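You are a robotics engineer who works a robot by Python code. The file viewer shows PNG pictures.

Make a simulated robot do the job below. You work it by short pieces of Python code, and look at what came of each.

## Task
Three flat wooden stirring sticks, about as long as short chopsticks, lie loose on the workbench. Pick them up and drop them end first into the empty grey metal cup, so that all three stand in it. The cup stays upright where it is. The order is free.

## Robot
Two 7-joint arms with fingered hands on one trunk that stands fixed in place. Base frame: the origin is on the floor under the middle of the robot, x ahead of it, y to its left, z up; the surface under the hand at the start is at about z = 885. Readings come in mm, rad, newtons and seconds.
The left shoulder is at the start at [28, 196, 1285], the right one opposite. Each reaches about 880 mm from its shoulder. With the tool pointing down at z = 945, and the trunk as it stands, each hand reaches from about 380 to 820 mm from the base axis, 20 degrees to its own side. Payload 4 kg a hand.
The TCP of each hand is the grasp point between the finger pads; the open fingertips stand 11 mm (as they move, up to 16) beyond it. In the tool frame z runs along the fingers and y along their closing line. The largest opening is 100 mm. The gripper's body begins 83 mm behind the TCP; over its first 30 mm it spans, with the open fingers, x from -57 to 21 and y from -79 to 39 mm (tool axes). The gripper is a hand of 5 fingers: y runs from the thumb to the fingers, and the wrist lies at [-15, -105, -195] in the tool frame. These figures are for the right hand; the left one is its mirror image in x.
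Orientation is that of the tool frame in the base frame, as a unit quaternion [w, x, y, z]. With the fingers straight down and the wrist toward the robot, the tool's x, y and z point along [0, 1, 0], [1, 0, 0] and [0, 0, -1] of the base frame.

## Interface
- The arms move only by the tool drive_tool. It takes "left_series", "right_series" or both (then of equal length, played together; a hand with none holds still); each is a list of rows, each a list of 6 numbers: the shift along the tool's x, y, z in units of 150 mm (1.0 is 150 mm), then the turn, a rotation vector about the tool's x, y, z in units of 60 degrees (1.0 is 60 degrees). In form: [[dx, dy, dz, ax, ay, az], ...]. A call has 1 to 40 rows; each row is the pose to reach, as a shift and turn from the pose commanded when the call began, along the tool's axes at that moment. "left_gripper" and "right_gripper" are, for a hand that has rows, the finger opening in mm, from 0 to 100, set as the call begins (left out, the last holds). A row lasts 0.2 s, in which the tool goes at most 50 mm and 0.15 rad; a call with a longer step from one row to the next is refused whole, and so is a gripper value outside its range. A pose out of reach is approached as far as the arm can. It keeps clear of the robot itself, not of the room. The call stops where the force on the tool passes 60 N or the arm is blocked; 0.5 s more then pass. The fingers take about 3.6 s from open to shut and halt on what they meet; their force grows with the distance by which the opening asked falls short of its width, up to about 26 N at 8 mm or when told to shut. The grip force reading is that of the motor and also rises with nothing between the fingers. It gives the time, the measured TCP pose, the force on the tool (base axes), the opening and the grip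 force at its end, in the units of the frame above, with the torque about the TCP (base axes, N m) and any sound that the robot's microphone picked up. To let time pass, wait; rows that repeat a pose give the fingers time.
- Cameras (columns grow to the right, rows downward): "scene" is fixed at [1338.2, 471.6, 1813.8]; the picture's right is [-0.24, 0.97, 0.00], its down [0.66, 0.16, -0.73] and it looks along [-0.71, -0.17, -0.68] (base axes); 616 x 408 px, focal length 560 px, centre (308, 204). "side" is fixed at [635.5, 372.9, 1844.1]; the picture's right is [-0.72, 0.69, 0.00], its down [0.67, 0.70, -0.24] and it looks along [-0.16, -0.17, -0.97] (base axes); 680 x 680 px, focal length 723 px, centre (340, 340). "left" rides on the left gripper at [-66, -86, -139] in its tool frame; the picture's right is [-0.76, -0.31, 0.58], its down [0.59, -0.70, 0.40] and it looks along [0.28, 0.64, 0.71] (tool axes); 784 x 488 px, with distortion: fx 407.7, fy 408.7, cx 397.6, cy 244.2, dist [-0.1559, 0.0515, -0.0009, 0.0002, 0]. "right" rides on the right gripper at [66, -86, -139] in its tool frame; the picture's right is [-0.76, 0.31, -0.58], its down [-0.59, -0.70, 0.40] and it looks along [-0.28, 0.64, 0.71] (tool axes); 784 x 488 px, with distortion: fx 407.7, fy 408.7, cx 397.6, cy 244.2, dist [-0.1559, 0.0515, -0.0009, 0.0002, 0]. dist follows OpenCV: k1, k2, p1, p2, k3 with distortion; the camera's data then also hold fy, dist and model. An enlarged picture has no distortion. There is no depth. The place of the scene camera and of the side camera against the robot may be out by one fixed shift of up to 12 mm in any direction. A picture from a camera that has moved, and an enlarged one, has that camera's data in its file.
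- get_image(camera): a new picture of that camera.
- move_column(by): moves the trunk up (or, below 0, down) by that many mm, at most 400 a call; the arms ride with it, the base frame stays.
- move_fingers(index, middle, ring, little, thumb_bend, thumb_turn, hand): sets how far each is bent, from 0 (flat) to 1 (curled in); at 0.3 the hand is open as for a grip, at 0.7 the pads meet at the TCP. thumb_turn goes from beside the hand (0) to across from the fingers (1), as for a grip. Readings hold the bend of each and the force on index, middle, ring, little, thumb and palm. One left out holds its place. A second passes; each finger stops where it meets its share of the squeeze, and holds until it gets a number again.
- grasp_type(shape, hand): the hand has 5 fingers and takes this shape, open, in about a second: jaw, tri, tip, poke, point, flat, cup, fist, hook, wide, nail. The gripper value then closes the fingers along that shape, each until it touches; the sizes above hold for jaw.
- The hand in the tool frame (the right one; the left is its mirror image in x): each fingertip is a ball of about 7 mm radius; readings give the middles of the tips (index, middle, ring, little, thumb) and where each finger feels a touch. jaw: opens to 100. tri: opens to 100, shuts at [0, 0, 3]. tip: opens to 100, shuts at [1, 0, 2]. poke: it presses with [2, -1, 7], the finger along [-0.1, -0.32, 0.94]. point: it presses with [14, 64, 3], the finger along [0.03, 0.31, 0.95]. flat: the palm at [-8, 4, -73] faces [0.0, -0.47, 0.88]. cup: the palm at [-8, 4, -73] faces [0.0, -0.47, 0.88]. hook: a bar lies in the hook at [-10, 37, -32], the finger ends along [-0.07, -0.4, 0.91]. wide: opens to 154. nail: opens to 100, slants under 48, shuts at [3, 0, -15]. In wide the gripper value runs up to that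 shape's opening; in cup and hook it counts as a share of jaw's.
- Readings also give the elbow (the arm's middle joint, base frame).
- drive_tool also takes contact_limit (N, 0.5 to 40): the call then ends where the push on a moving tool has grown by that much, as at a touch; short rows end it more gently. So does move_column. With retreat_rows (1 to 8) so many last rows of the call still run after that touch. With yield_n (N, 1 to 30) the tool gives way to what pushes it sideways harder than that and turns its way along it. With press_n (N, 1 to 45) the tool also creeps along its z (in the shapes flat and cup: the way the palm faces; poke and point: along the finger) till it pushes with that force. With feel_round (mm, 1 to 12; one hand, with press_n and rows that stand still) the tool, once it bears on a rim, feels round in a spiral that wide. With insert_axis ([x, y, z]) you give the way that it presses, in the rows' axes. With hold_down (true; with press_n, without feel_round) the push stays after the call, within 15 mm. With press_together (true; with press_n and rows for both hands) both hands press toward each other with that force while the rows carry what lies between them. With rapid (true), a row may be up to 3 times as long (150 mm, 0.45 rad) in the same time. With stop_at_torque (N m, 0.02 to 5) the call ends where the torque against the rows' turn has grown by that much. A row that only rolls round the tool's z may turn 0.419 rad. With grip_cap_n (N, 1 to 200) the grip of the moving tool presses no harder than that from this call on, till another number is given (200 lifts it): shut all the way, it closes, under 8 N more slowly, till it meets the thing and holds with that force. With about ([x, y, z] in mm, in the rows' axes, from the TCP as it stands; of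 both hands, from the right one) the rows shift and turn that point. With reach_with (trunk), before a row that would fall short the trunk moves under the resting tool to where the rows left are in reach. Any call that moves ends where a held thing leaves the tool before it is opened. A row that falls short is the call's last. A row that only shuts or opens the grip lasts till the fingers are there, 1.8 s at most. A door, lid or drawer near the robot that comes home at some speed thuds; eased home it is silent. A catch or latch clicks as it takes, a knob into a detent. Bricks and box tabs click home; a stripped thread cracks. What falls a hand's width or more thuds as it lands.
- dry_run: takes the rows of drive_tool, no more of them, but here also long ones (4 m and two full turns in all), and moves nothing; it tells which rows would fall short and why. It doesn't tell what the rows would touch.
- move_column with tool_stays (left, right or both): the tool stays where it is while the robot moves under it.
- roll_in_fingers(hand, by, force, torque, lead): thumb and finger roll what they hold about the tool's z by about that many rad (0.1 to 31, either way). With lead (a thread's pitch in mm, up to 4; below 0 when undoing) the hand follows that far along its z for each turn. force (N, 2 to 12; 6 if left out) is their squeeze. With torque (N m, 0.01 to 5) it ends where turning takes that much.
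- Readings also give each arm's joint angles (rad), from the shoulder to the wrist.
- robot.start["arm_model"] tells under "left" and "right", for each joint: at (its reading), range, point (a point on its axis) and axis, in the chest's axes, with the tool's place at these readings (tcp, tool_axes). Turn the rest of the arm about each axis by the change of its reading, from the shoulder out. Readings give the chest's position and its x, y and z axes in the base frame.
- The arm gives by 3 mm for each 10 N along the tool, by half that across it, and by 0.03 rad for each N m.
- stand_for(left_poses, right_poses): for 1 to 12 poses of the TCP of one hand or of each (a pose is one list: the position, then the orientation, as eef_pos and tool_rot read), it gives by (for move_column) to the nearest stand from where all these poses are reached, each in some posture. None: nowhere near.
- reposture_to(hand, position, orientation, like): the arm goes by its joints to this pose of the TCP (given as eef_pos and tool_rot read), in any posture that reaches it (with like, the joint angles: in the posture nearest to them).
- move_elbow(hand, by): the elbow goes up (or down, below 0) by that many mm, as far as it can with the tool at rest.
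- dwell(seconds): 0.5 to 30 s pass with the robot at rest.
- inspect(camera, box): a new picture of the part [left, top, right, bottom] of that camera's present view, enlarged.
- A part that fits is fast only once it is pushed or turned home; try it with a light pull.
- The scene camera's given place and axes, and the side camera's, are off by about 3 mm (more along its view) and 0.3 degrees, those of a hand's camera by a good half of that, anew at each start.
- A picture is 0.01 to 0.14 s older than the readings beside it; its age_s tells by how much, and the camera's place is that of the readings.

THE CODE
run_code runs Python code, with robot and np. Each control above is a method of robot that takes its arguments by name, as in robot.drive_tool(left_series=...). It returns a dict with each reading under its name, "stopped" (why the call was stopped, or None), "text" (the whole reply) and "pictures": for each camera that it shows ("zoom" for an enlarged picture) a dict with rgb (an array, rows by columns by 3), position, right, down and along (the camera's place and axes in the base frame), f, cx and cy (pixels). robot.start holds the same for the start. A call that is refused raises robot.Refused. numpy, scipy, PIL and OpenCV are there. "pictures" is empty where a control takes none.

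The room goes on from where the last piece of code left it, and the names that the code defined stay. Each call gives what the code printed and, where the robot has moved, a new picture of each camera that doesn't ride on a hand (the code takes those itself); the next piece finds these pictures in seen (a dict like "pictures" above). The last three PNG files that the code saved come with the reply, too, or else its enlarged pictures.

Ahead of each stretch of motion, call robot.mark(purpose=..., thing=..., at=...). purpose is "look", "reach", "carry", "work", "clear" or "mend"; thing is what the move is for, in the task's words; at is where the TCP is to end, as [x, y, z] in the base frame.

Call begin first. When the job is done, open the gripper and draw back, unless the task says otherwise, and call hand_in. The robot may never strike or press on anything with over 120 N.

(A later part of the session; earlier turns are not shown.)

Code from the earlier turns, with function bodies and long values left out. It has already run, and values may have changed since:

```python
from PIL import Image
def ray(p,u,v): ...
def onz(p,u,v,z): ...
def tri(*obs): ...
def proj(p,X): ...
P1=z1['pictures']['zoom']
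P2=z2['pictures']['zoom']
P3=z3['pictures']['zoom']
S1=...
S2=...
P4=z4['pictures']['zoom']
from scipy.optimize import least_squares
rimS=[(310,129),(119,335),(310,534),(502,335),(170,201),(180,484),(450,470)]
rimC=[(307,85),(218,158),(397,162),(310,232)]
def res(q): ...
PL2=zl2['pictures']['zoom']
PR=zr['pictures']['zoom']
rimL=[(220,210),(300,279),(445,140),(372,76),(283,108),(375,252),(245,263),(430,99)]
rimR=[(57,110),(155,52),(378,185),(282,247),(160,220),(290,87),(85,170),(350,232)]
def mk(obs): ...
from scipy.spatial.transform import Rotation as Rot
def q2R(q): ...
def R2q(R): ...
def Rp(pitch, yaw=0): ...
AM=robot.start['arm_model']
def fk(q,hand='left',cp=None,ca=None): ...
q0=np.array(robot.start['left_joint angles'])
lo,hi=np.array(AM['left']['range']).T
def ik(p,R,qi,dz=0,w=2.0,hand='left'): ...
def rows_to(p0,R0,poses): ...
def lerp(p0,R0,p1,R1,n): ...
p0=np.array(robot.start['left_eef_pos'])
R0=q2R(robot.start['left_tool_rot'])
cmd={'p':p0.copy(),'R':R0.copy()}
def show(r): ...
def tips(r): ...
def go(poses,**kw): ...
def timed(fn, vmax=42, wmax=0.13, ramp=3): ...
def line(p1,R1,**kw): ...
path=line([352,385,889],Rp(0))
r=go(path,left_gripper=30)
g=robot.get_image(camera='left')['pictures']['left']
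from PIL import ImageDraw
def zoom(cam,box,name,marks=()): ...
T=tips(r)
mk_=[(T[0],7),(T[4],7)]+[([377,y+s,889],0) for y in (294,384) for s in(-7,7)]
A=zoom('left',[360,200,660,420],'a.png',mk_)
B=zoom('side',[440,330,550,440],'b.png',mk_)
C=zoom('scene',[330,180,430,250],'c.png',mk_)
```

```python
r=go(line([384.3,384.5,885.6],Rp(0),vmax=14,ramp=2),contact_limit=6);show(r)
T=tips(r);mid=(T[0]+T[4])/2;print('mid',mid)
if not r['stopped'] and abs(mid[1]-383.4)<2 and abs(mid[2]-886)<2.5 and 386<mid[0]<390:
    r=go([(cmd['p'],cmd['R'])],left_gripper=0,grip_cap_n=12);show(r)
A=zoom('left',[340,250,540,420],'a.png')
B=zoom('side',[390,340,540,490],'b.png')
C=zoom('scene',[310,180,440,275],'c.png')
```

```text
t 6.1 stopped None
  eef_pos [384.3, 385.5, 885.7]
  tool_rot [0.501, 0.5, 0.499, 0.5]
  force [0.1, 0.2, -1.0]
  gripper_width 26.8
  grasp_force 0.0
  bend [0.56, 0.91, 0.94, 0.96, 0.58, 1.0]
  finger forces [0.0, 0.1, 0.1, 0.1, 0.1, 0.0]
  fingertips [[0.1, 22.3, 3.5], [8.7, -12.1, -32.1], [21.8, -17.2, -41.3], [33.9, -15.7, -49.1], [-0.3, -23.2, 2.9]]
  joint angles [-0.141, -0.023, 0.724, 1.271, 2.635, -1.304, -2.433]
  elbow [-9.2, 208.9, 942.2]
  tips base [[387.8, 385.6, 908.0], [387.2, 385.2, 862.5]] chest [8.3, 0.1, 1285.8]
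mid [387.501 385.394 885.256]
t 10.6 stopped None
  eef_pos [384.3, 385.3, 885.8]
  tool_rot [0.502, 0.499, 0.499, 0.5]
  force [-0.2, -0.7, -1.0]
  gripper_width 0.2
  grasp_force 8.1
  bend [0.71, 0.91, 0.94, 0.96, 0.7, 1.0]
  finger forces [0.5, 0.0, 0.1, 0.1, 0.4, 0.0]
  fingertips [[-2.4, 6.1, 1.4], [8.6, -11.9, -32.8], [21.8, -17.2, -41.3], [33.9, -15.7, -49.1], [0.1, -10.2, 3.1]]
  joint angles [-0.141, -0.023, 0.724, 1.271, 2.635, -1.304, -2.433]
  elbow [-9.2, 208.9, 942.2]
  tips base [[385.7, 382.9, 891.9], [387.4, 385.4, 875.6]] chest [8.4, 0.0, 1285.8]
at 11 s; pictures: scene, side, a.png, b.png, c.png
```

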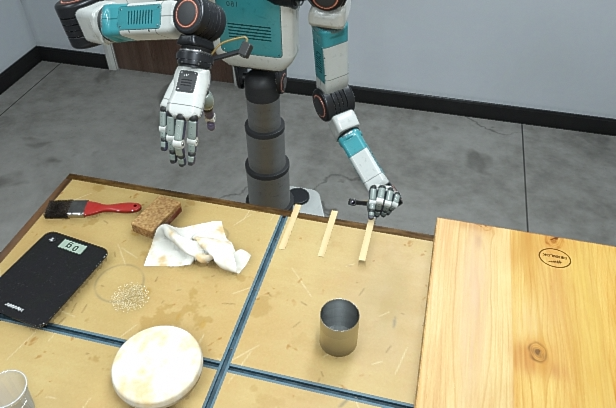

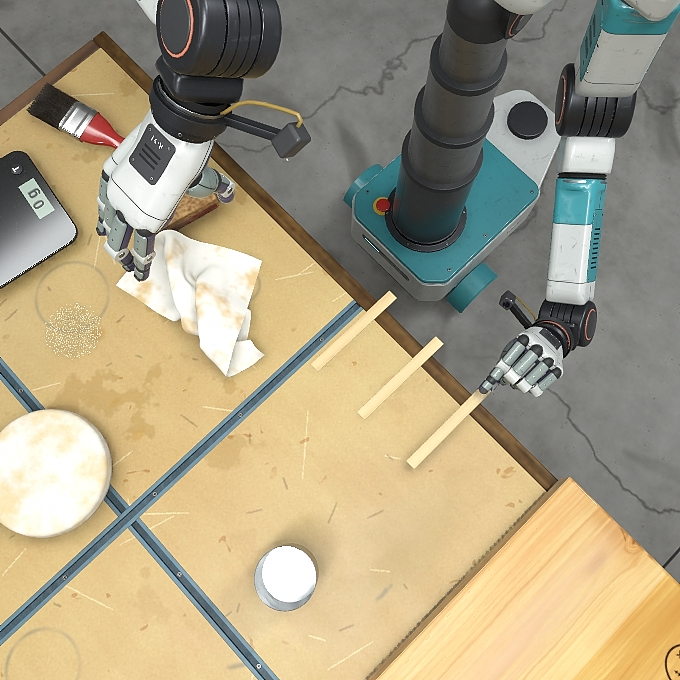

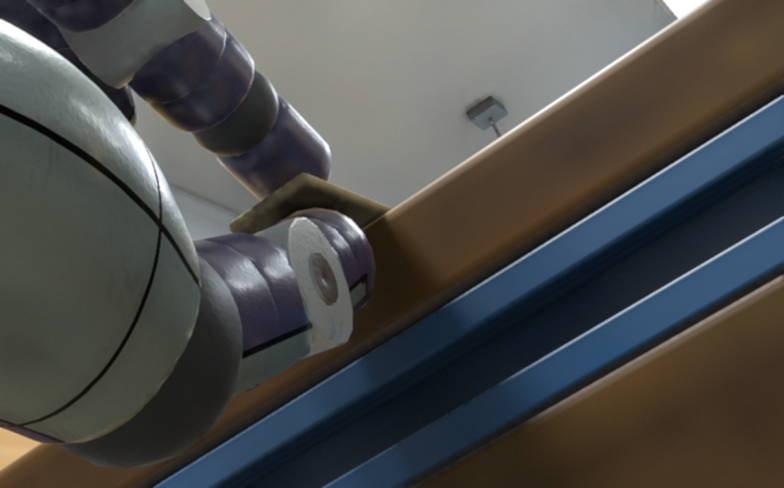

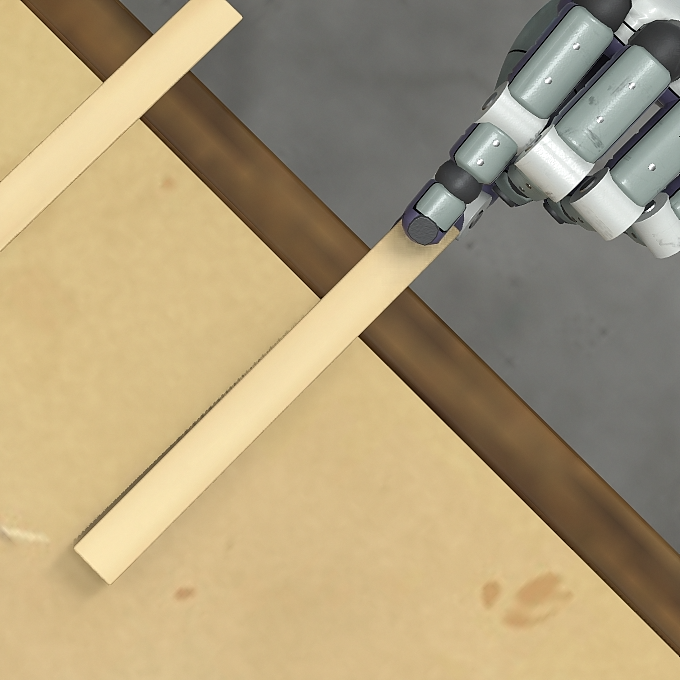

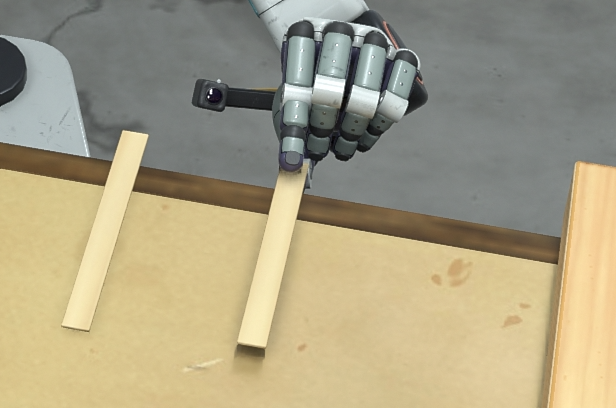

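```python
print(r['text'])
g=robot.get_image(camera='left');print(g['text'])
```

```text
time: 10.6
left_eef_pos: [384.3, 385.3, 885.8]
left_tool_rot: [0.502, 0.499, 0.499, 0.5]
left_force: [-0.2, -0.7, -1.0]
left_mean force: [0.01, 0.12, -0.04]
left_moment: [-0.01, 0.01, 0.01]
left_gripper_width: 0.2
left_grasp_force: 8.1
left_shape: tip
left_bend: [0.71, 0.91, 0.94, 0.96, 0.7, 1.0]
left_finger forces: [0.5, 0.0, 0.1, 0.1, 0.4, 0.0]
left_fingertips: [[-2.4, 6.1, 1.4], [8.6, -11.9, -32.8], [21.8, -17.2, -41.3], [33.9, -15.7, -49.1], [0.1, -10.2, 3.1]]
left_touch: [[-2.2, 0.5, 1.6], -, -, -, [-1.1, -1.7, 2.3]]
left_joint angles: [-0.141, -0.023, 0.724, 1.271, 2.635, -1.304, -2.433]
left_elbow: [-9.2, 208.9, 942.2]
right_eef_pos: [560.3, 66.8, 1179.2]
right_tool_rot: [0.0, 0.708, 0.707, 0.0]
right_force: [0.0, -0.1, -0.2]
right_mean force: [-0.1, 0.08, -0.13]
right_moment: [-0.06, -0.02, -0.01]
right_gripper_width: 100.0
right_grasp_force: 0.1
right_shape: jaw
right_bend: [0.3, 0.3, 0.3, 0.3, 0.3, 0.98]
right_finger forces: [0.0, 0.1, 0.1, 0.0, 0.1, 0.0]
right_fingertips: [[6.0, 54.6, 0.2], [-10.4, 57.3, 3.8], [-27.6, 57.6, 0.6], [-43.1, 53.0, -21.4], [-0.3, -58.3, 2.5]]
right_joint angles: [1.621, 0.23, -1.344, 1.604, -2.171, 1.644, -1.859]
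right_elbow: [366.8, -244.1, 1298.7]
left joints allow a turn about the tool's z of: [1.222, -0.524]
trunk travel left (down, up): [-483.0, 264.0]
chest position: [8.4, 0.0, 1285.8]
chest axes: [[0.9997, -0.0001, -0.026], [0.0001, 1.0, -0.0001], [0.026, 0.0001, 0.9997]]
taken
at 11 s; pictures: none, as the robot has not moved
```

```python
r=go([(cmd['p'],cmd['R'])],left_gripper=0,grip_cap_n=200);show(r);print(r.get('left_touch'))
A=zoom('left',[340,250,540,420],'a.png')
B=zoom('side',[390,340,540,490],'b.png')
C=zoom('scene',[310,180,440,275],'c.png')
```

```text
t 11.3 stopped None
  eef_pos [384.3, 385.1, 886.0]
  tool_rot [0.502, 0.498, 0.499, 0.501]
  force [0.7, -0.5, 0.0]
  gripper_width 0.2
  grasp_force 25.8
  bend [0.72, 0.93, 0.98, 1.0, 0.7, 1.0]
  finger forces [22.5, 0.1, 0.0, 0.0, 21.9, 0.0]
  fingertips [[-2.6, 1.9, -0.7], [8.9, -12.4, -35.7], [22.7, -18.5, -47.7], [31.9, -17.9, -57.4], [0.6, -7.0, 3.3]]
  joint angles [-0.141, -0.023, 0.724, 1.271, 2.635, -1.304, -2.433]
  elbow [-9.2, 208.9, 942.2]
  tips base [[383.6, 382.5, 887.9], [387.6, 385.7, 879.0]] chest [8.3, -0.1, 1285.8]
[[-2.0, -1.0, 1.2], None, None, None, [-0.9, -2.9, 1.5]]
at 11 s; pictures: scene, side, a.png, b.png, c.png
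```

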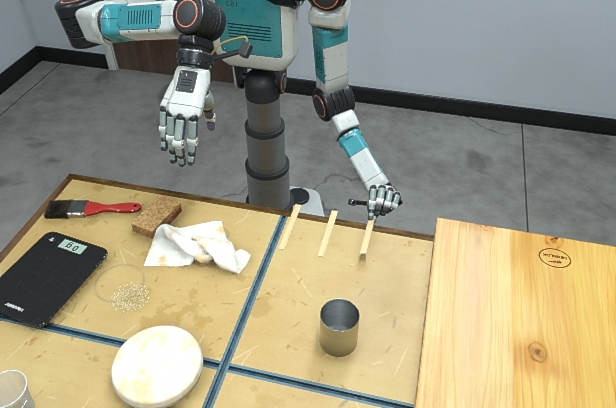

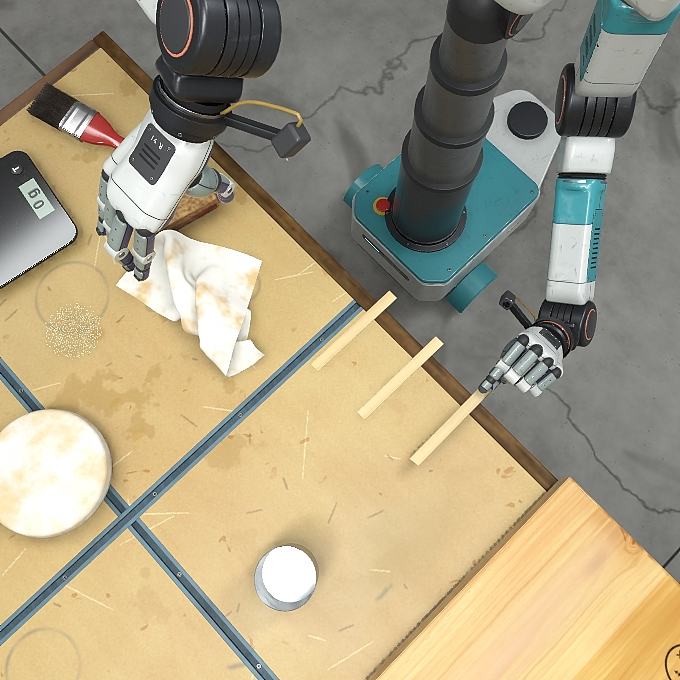

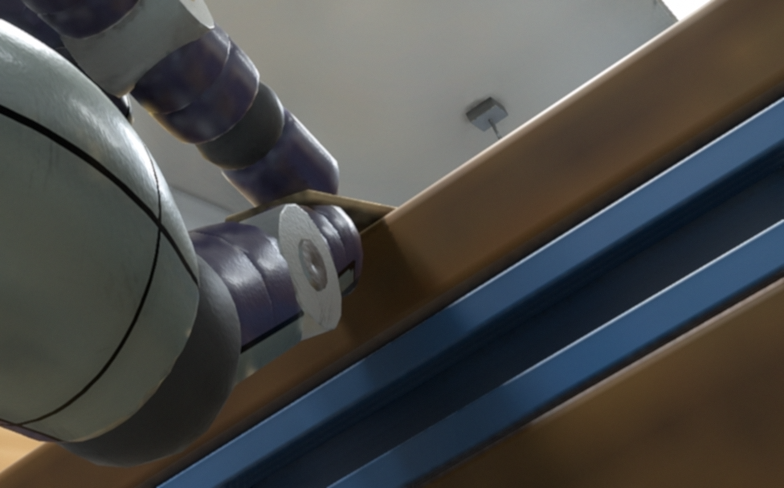

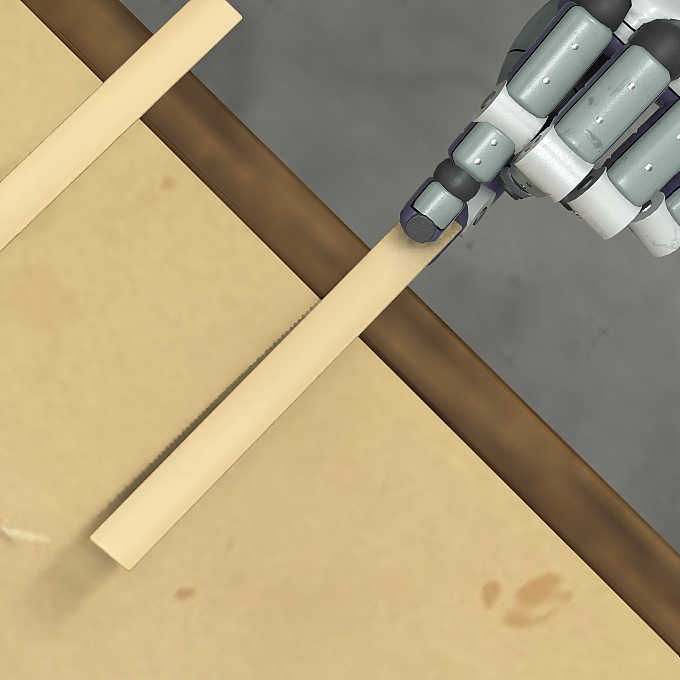

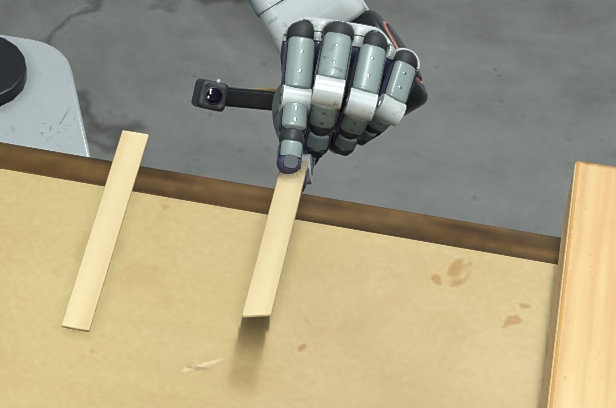

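```python
known=[[[377,y-7,887],[377,y+7,887],[527,y+7,887],[527,y-7,887]] for y in (203.5,293.5,383.5)]
SH={}
for nm,P,S in (('side',P1,S1),('scene',P2,S2)):
    d=np.array([np.array(k)-onz(P,*u,887) for kk,uu in zip(known,S) for k,u in zip(kk,uu)]);SH[nm]=d.mean(0);print(nm,d.mean(0),d.std(0))
def fx(p,nm): q=dict(p);q['position']=p['position']+SH[nm];return q
s=least_squares(mk(((PL2,rimL),(PR,rimR),(fx(P4,'side'),rimS),(fx(P3,'scene'),rimC))),[700,350,980,37]);print('cup',s.x,np.abs(s.fun).max())
s=least_squares(mk(((fx(P4,'side'),rimS),(fx(P3,'scene'),rimC))),[700,350,980,37]);print('cup',s.x,np.abs(s.fun).max())
e1=tri((fx(B,'side'),90,538),(fx(C,'scene'),243,316));e2=tri((fx(B,'side'),129,571),(fx(C,'scene'),270,315));print(e1,e2)
Rm=q2R(r['left_tool_rot']);tipT=Rm.T@((e1[0]+e2[0])/2-r['left_eef_pos']);print('tip in tool',tipT)
def bez(P,s):
    P=[np.array(x,float) for x in P]
    while len(P)>1:P=[a+(b-a)*s for a,b in zip(P,P[1:])]
    return P[0]
def carry_path(tipT,target,R1):
    a,A=cmd['p'].copy(),cmd['R'].copy();rv=Rot.from_matrix(A.T@R1).as_rotvec()
    t0=a+A@tipT;target=np.array(target,float)
    def fn(s):
        u=s*s*(3-2*s)
        R=A@Rot.from_rotvec(rv*u).as_matrix()
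        return bez([t0,t0+[0,0,110],target+[-15,0,45],target],s)-R@tipT,R
    return timed(fn)
CUP=np.array([729,373.5])
path=carry_path(tipT,[CUP[0]+8,CUP[1]+12,1000],Rp(90))
for p,R in path: print(p.round(),(p+R@tipT).round())
dr=robot.dry_run(left_series=rows_to(cmd['p'],cmd['R'],path))['text'];print(dr)
if dr.startswith('every row') and 130<np.linalg.norm(tipT)<150:
    robot.mark(purpose='carry',thing='first wooden stirring stick',at=[float(x) for x in path[-1][0]-[0,0,103]])
    r=go(path);show(r)
    tp=np.array(r['left_eef_pos'])+q2R(r['left_tool_rot'])@tipT;print(tp)
    A=zoom('left',[330,200,730,480],'a.png',[(tp,0)])
    B=zoom('side',[200,480,400,680],'b.png',[(tp-SH['side'],0)])
    C=zoom('scene',[240,200,450,370],'c.png',[(tp-SH['scene'],0)])
```

```text
side [ 0.99  -5.186  0.   ] [0.096 0.196 0.   ]
scene [  0.974 -10.38    0.   ] [0.5   0.633 0.   ]
cup [730.179 374.334 972.119  35.834] 2.0086115077719384
cup [730.173 373.971 970.054  35.836] 0.9643783348679662
(array([523.026, 377.914, 913.616]), [0.1, 0.1]) (array([522.066, 391.538, 916.863]), [0.2, 0.2])
tip in tool [ -0.432  28.409 138.419]
[385. 385. 895.] [523. 384. 923.]
[388. 385. 918.] [527. 384. 941.]
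[398. 385. 953.] [539. 384. 963.]
[414. 385. 987.] [555. 384. 981.]
[ 432.  385. 1017.] [571. 384. 993.]
[ 452.  385. 1043.] [ 587.  385. 1002.]
[ 474.  385. 1066.] [ 603.  385. 1009.]
[ 499.  385. 1087.] [ 620.  385. 1014.]
[ 525.  385. 1106.] [ 636.  385. 1018.]
[ 554.  385. 1122.] [ 653.  385. 1021.]
[ 584.  386. 1135.] [ 669.  385. 1022.]
[ 616.  386. 1144.] [ 687.  385. 1022.]
[ 649.  386. 1150.] [ 704.  385. 1020.]
[ 681.  386. 1151.] [ 721.  385. 1015.]
[ 702.  386. 1145.] [ 733.  385. 1007.]
[ 709.  386. 1138.] [ 737.  386. 1000.]
every row is in reach
left fingertips at the last pose, as now bent (base frame): [[710.0, 383.0, 1139.0], [696.0, 395.0, 1175.0], [689.0, 409.0, 1187.0], [690.0, 418.0, 1196.0], [701.0, 387.0, 1136.0]]
t 15.6 stopped None
  eef_pos [708.1, 386.0, 1139.0]
  tool_rot [0.001, 0.707, 0.708, 0.0]
  force [-0.5, 0.8, 0.3]
  gripper_width 0.2
  grasp_force 26.5
  bend [0.72, 1.0, 1.0, 1.0, 0.72, 1.0]
  finger forces [25.5, 0.0, 0.0, 0.0, 25.5, 0.1]
  fingertips [[-3.2, 2.6, 0.8], [8.5, -14.4, -47.1], [23.8, -18.6, -54.5], [31.9, -17.5, -63.3], [0.0, -6.0, 3.4]]
  joint angles [1.182, 0.435, -0.096, 0.983, 0.428, -1.503, -0.161]
  elbow [325.1, 338.4, 1186.8]
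  tips base [[710.7, 382.8, 1138.2], [702.1, 386.0, 1135.6]] chest [8.5, 0.0, 1286.1]
[ 736.705  385.413 1000.622]
at 16 s; pictures: scene, side, a.png, b.png, c.png
```

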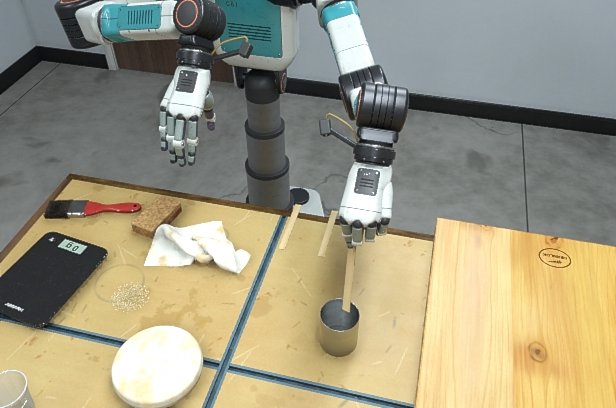

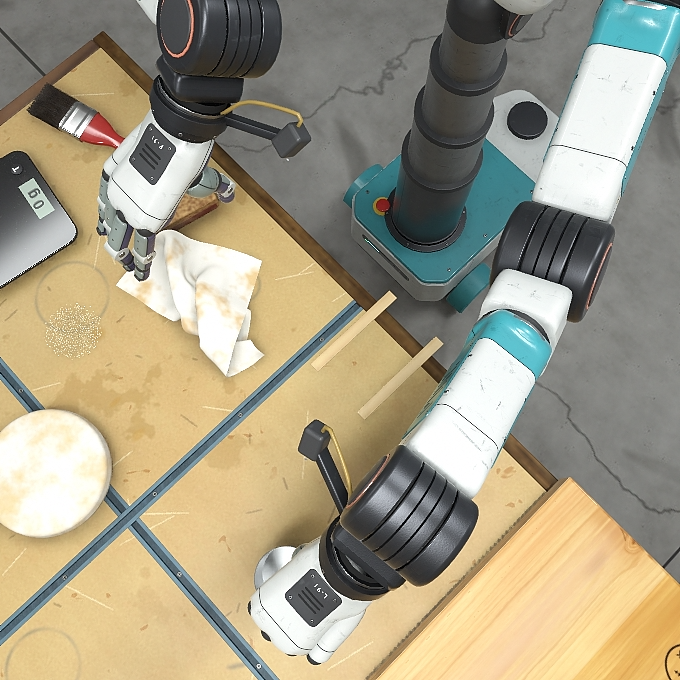

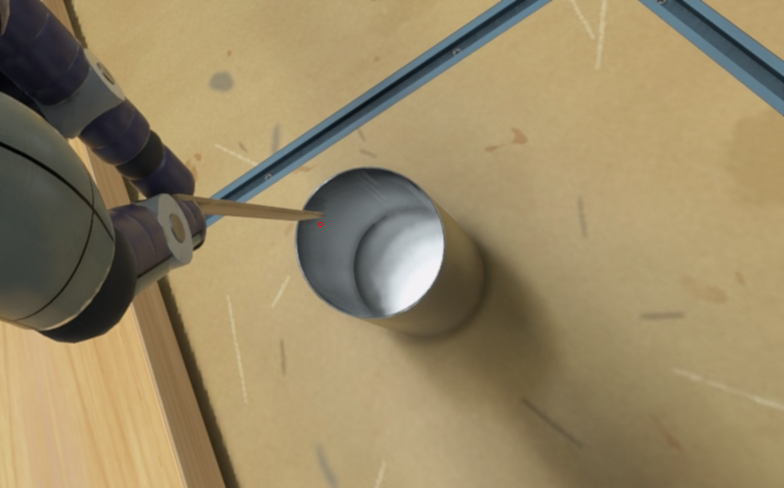

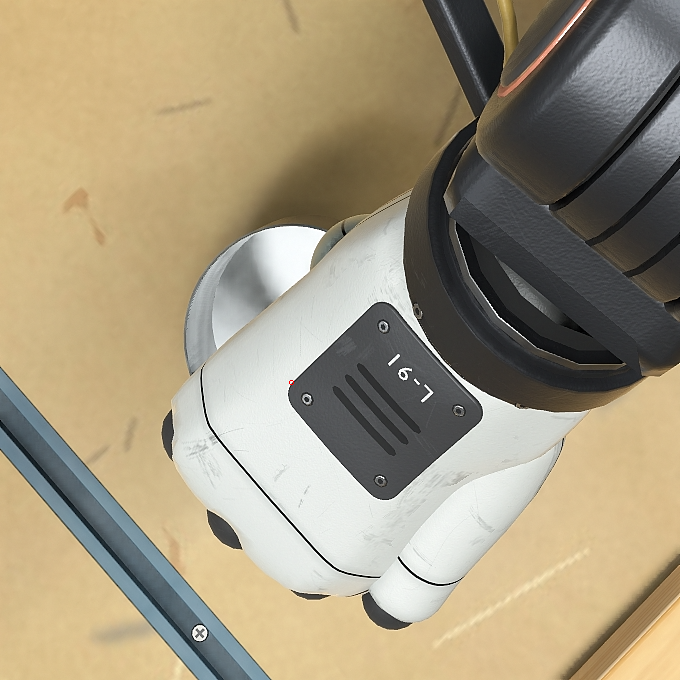

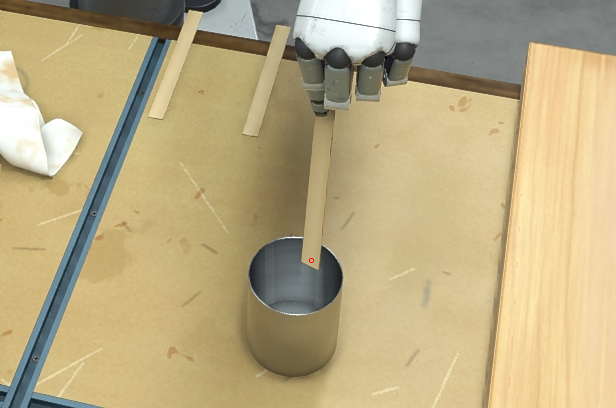

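```python
e=tri((A,321,215),(fx(C,'scene'),310,266));print(e)
r=go(line(cmd['p']+[0,0,-102],Rp(90),vmax=26));show(r)
C=zoom('scene',[260,230,430,370],'c0.png')
if not r['stopped']:
    robot.mark(purpose='clear',thing='first wooden stirring stick',at=[float(x) for x in cmd['p']])
    r=go([(cmd['p'],cmd['R'])],left_gripper=30);show(r);print([l for l in r['text'].split('\n') if 'sound' in l.lower()])
A=zoom('left',[330,150,784,488],'a.png')
C=zoom('scene',[260,230,430,370],'c.png')
```

```text
(array([740.938, 384.104, 998.73 ]), [0.8, 0.8])
t 18.0 stopped None
  eef_pos [707.6, 385.2, 1038.8]
  tool_rot [0.003, 0.707, 0.707, 0.001]
  force [0.9, 0.7, 0.0]
  gripper_width 0.2
  grasp_force 26.2
  bend [0.72, 1.0, 1.0, 1.0, 0.72, 1.0]
  finger forces [26.4, 0.1, 0.0, 0.0, 26.4, 0.0]
  fingertips [[-1.4, 2.8, 1.4], [7.3, -14.9, -49.2], [23.8, -18.6, -54.5], [31.9, -17.5, -63.3], [-0.7, -6.6, 2.7]]
  joint angles [1.005, 0.422, -0.073, 0.981, 0.438, -1.333, -0.176]
  elbow [306.1, 335.8, 1137.7]
  tips base [[710.4, 383.8, 1037.4], [701.0, 384.5, 1036.1]] chest [8.6, 0.0, 1286.1]
t 19.8 stopped None
  eef_pos [707.5, 385.2, 1038.6]
  tool_rot [0.002, 0.707, 0.707, 0.001]
  force [-0.4, 0.2, 0.2]
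  gripper_width 27.2
  grasp_force 0.1
  bend [0.56, 0.91, 0.94, 0.96, 0.58, 1.0]
  finger forces [0.1, 0.0, 0.1, 0.1, 0.0, 0.0]
  fingertips [[-0.2, 22.6, 4.5], [7.4, -12.4, -32.7], [24.2, -16.5, -40.9], [33.0, -16.0, -50.0], [-0.1, -22.7, 3.0]]
  joint angles [1.005, 0.422, -0.073, 0.981, 0.438, -1.333, -0.176]
  elbow [306.1, 335.8, 1137.7]
  tips base [[730.1, 385.0, 1034.2], [684.8, 385.1, 1035.5]] chest [8.6, 0.0, 1286.1]
[]
at 20 s; pictures: scene, side, c0.png, a.png, c.png
```

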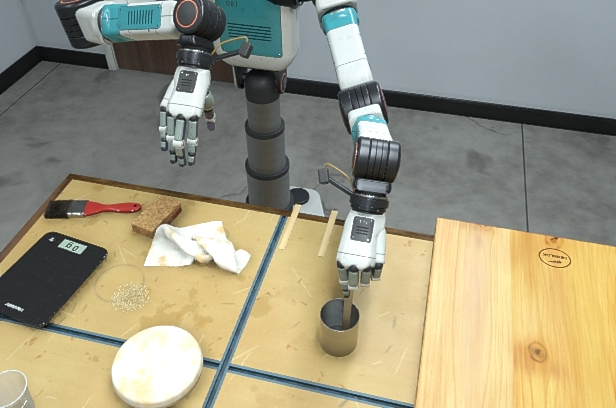

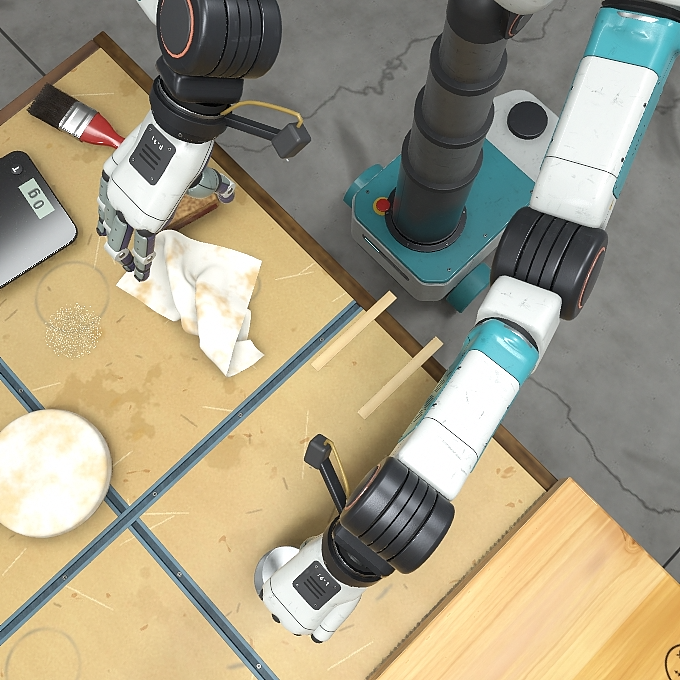

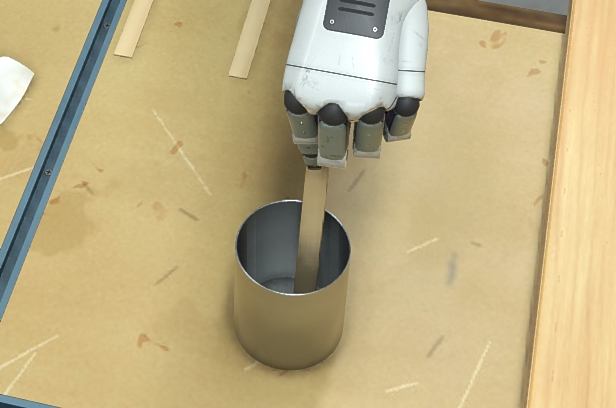

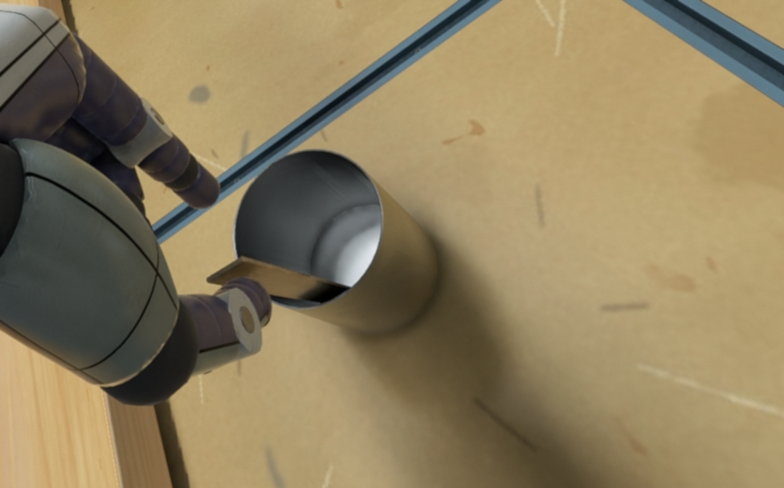

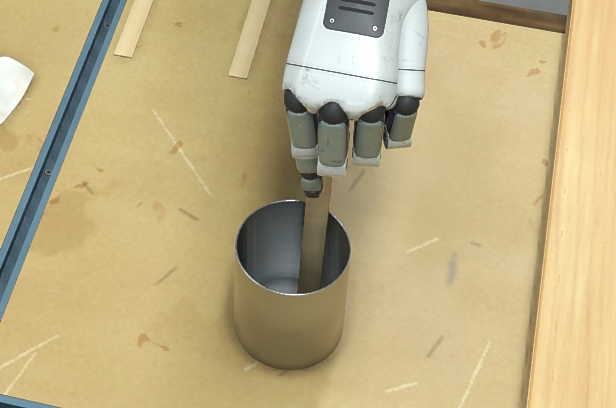

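```python
def back_path(y):
    a,A=cmd['p'].copy(),cmd['R'].copy();rv=Rot.from_matrix(A.T@Rp(0)).as_rotvec()
    e=np.array([350,y,888.])
    def fn(s):
        u=s*s*(3-2*s)
        return bez([a,a+[-35,0,95],e+[-15,0,150],e],s),A@Rot.from_rotvec(rv*u).as_matrix()
    return timed(fn)
def clearance(path):
    out=[]
    for loc in ([0,-23,3],[0,-68,-60],[-66,-86,-139],[15,-105,-195]):
        d=[np.hypot(max(0,377-X[0]),max(0,X[2]-887)) for X in (p+R@loc for p,R in path)];out.append(round(min(d)))
    return out
path=back_path(294.3)
for p,R in path: print(p.round(),(p+R@[0,-23,3]).round(),(p+R@[0,23,4]).round())
print(clearance(path))
dr=robot.dry_run(left_series=rows_to(cmd['p'],cmd['R'],path+[(np.array([384.5,294.3,887]),Rp(0))]))['text'];print(dr)
if dr.startswith('every row') and min(clearance(path))>18:
    robot.mark(purpose='reach',thing='second wooden stirring stick',at=[384.5,294.3,887])
    r=go(path);show(r)
    if not r['stopped'] and np.linalg.norm(np.array(r['left_eef_pos'])-cmd['p'])<5:
        r=go(line([384.5,294.3,886.8],Rp(0),vmax=12,ramp=2));show(r)
    A=zoom('left',[340,250,540,420],'a.png')
    B=zoom('side',[345,290,495,440],'b.png')
    C=zoom('scene',[260,170,430,370],'c.png')
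```

```text
[ 704.  386. 1045.] [ 681.  386. 1042.] [ 727.  386. 1041.]
[ 687.  383. 1061.] [ 664.  383. 1057.] [ 710.  383. 1058.]
[ 655.  376. 1072.] [ 633.  376. 1065.] [ 679.  376. 1072.]
[ 623.  369. 1075.] [ 602.  369. 1065.] [ 646.  369. 1078.]
[ 592.  361. 1073.] [ 572.  361. 1061.] [ 615.  361. 1079.]
[ 562.  353. 1068.] [ 544.  353. 1054.] [ 584.  353. 1077.]
[ 533.  346. 1061.] [ 517.  346. 1044.] [ 553.  346. 1073.]
[ 504.  338. 1052.] [ 490.  338. 1033.] [ 522.  338. 1066.]
[ 475.  331. 1040.] [ 464.  331. 1020.] [ 492.  331. 1056.]
[ 447.  323. 1026.] [ 439.  323. 1004.] [ 462.  323. 1044.]
[ 420.  316. 1008.] [414. 316. 986.] [ 432.  316. 1028.]
[393. 308. 986.] [390. 308. 963.] [ 402.  308. 1007.]
[367. 301. 955.] [368. 301. 932.] [374. 301. 978.]
[352. 296. 921.] [355. 296. 898.] [357. 296. 944.]
[350. 294. 898.] [352. 294. 875.] [354. 294. 921.]
[350. 294. 888.] [353. 294. 865.] [354. 294. 911.]
[24, 75, 147, 200]
every row is in reach
left fingertips at the last pose, as now bent (base frame): [[388.0, 294.0, 910.0], [351.0, 302.0, 876.0], [343.0, 318.0, 871.0], [334.0, 327.0, 872.0], [386.0, 294.0, 865.0]]
t 23.6 stopped None
  eef_pos [347.6, 293.9, 889.1]
  tool_rot [0.5, 0.5, 0.499, 0.501]
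  force [-0.5, 0.4, -0.2]
  gripper_width 27.3
  grasp_force 0.0
  bend [0.56, 0.91, 0.94, 0.96, 0.58, 1.0]
  finger forces [0.0, 0.1, 0.0, 0.1, 0.0, 0.0]
  fingertips [[-0.2, 22.6, 4.5], [7.4, -12.4, -32.7], [24.2, -16.5, -40.9], [32.8, -15.8, -49.6], [-0.1, -22.7, 3.0]]
  joint angles [-0.443, 0.415, -0.157, 1.48, 0.463, 1.265, -0.112]
  elbow [-87.3, 330.1, 990.9]
  tips base [[352.1, 293.7, 911.7], [350.6, 293.8, 866.4]] chest [8.4, 0.0, 1286.4]
t 25.0 stopped None
  eef_pos [382.2, 294.7, 888.7]
  tool_rot [0.5, 0.5, 0.499, 0.501]
  force [0.7, 0.3, -0.5]
  gripper_width 27.3
  grasp_force 0.1
  bend [0.56, 0.91, 0.94, 0.96, 0.58, 1.0]
  finger forces [0.1, 0.0, 0.1, 0.0, 0.0, 0.0]
  fingertips [[-0.2, 22.6, 4.5], [7.4, -12.4, -32.7], [24.2, -16.5, -40.9], [32.8, -15.8, -49.6], [-0.1, -22.7, 3.0]]
  joint angles [-0.354, 0.405, -0.168, 1.429, 0.461, 1.225, -0.103]
  elbow [-63.2, 327.5, 980.6]
  tips base [[386.7, 294.5, 911.3], [385.2, 294.6, 866.0]] chest [8.4, 0.0, 1286.4]
at 25 s; pictures: scene, side, a.png, b.png, c.png
```

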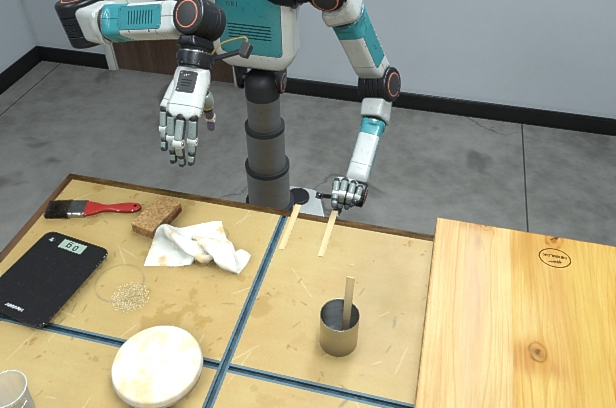

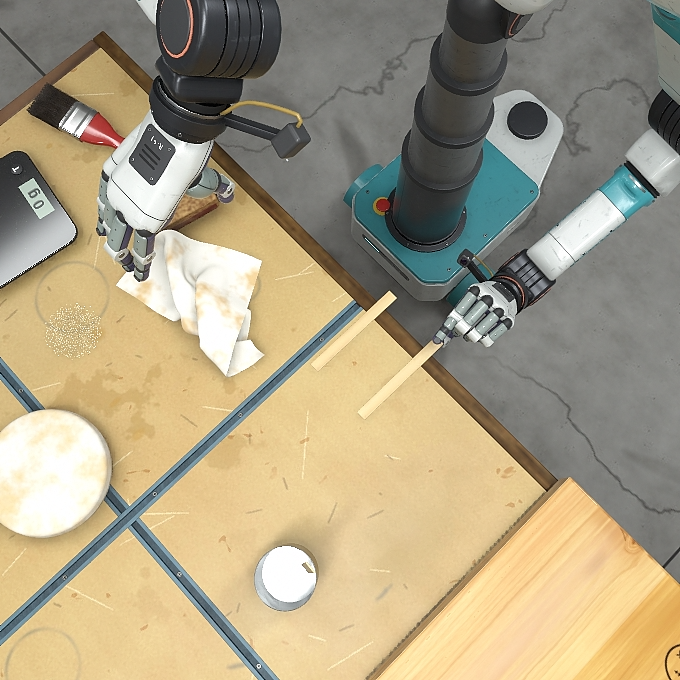

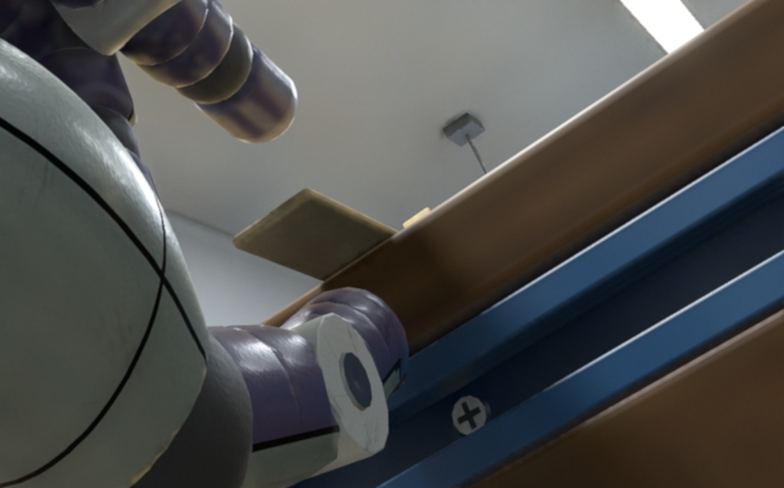

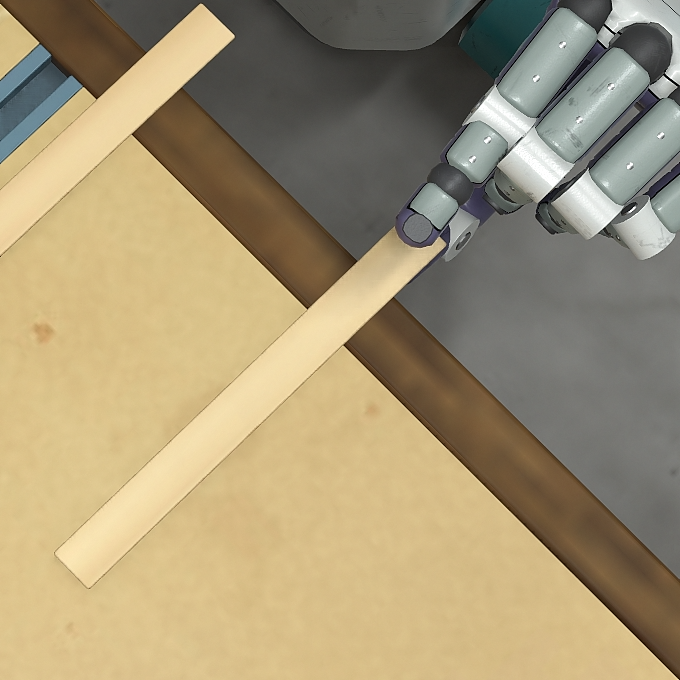

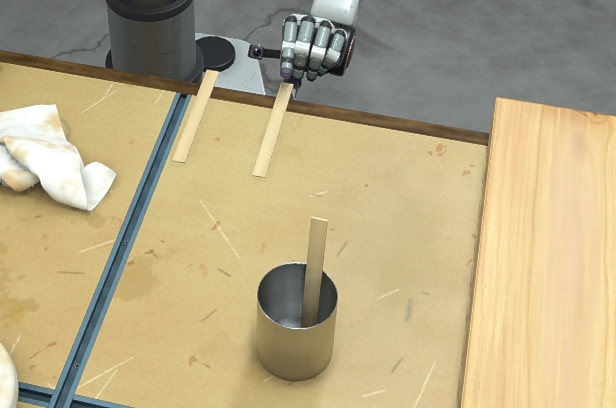

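```python
pp=cmd['p']+[2.3,0,-1.5]
r=go([(pp,Rp(0))]*7,left_gripper=0);show(r);print(r.get('left_touch'))
D=zoom('side',[235,525,345,635],'a.png')
B=zoom('side',[345,290,495,440],'b.png')
C=zoom('scene',[270,175,400,270],'c.png')
```

```text
t 26.9 stopped None
  eef_pos [385.3, 294.2, 886.8]
  tool_rot [0.501, 0.501, 0.498, 0.5]
  force [-0.9, -0.2, -0.2]
  gripper_width 15.6
  grasp_force 0.1
  bend [0.59, 0.91, 0.94, 0.96, 0.72, 1.0]
  finger forces [0.0, 0.0, 0.0, 0.1, 0.1, 0.1]
  fingertips [[-0.7, 19.0, 4.1], [7.5, -11.0, -32.7], [24.2, -16.5, -40.9], [32.8, -15.8, -49.6], [0.0, -6.7, 3.0]]
  joint angles [-0.346, 0.405, -0.169, 1.419, 0.459, 1.227, -0.099]
  elbow [-60.6, 330.2, 978.5]
  tips base [[389.4, 293.4, 905.8], [388.3, 294.2, 880.1]] chest [8.4, 0.0, 1286.4]
None
at 28 s; pictures: scene, side, a.png, b.png, c.png
```

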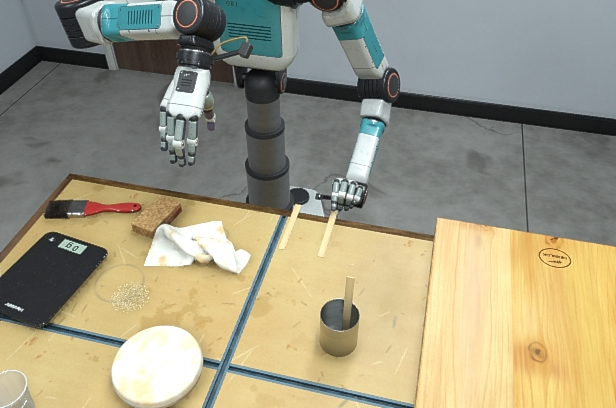

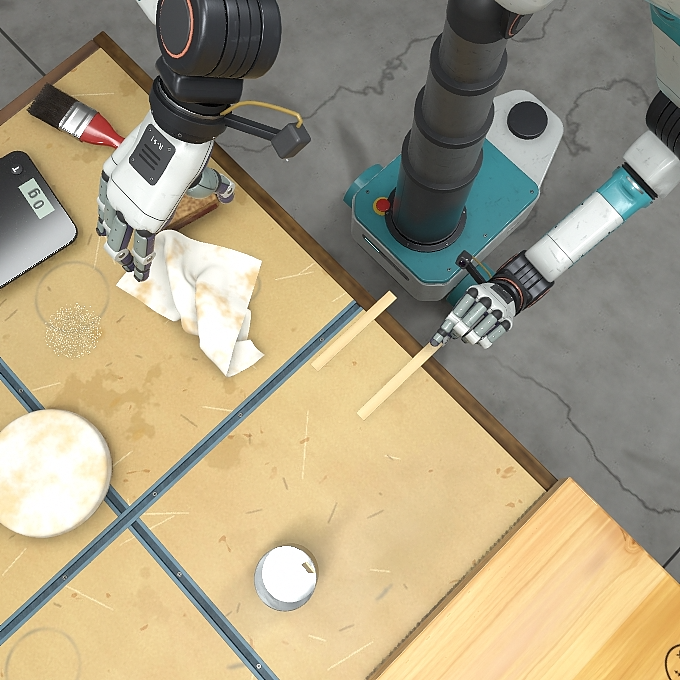

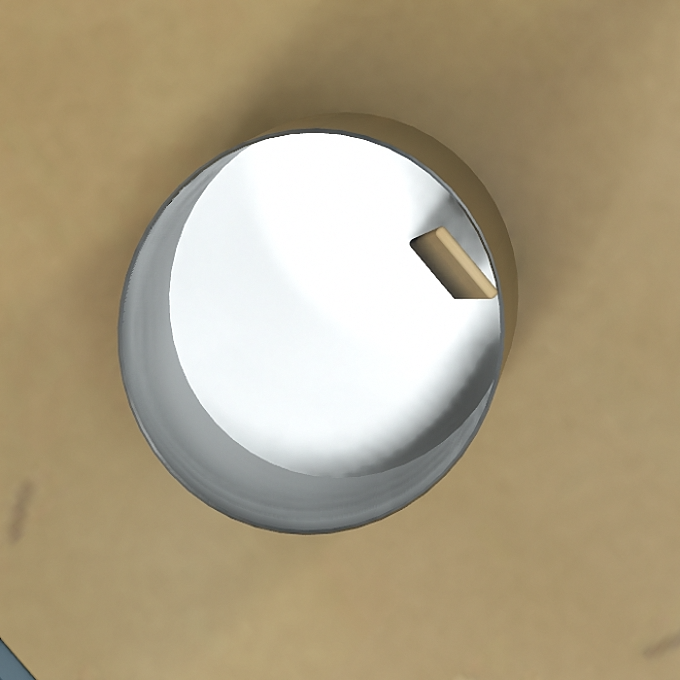

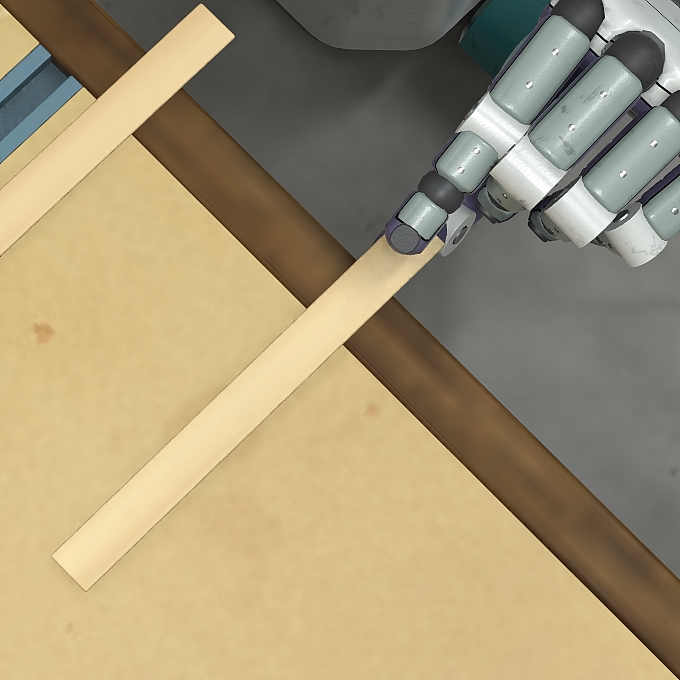

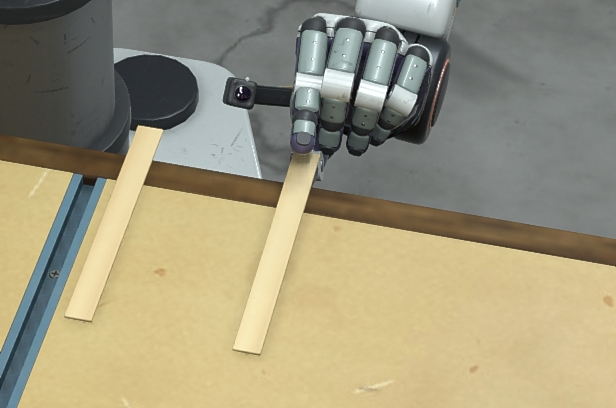

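```python
r=go([(cmd['p'],cmd['R'])],left_gripper=0);show(r);print(r.get('left_touch'))
A=zoom('left',[340,250,540,420],'a.png')
B=zoom('side',[345,290,495,440],'b.png')
C=zoom('scene',[270,175,400,270],'c.png')
```

```text
t 29.3 stopped None
  eef_pos [385.3, 294.3, 886.8]
  tool_rot [0.501, 0.501, 0.498, 0.5]
  force [0.4, 0.5, 1.0]
  gripper_width 4.4
  grasp_force 0.0
  bend [0.67, 0.91, 0.94, 0.96, 0.7, 1.0]
  finger forces [0.0, 0.0, 0.1, 0.0, 0.1, 0.0]
  fingertips [[-0.3, 12.3, 2.8], [8.6, -11.1, -31.7], [24.2, -16.5, -40.9], [34.3, -16.2, -48.4], [-0.7, -7.7, 4.1]]
  joint angles [-0.346, 0.405, -0.169, 1.419, 0.459, 1.227, -0.099]
  elbow [-59.1, 328.2, 977.7]
  tips base [[388.1, 294.0, 899.1], [389.4, 293.6, 879.1]] chest [8.4, 0.0, 1286.4]
None
at 29 s; pictures: scene, side, a.png, b.png, c.png
```

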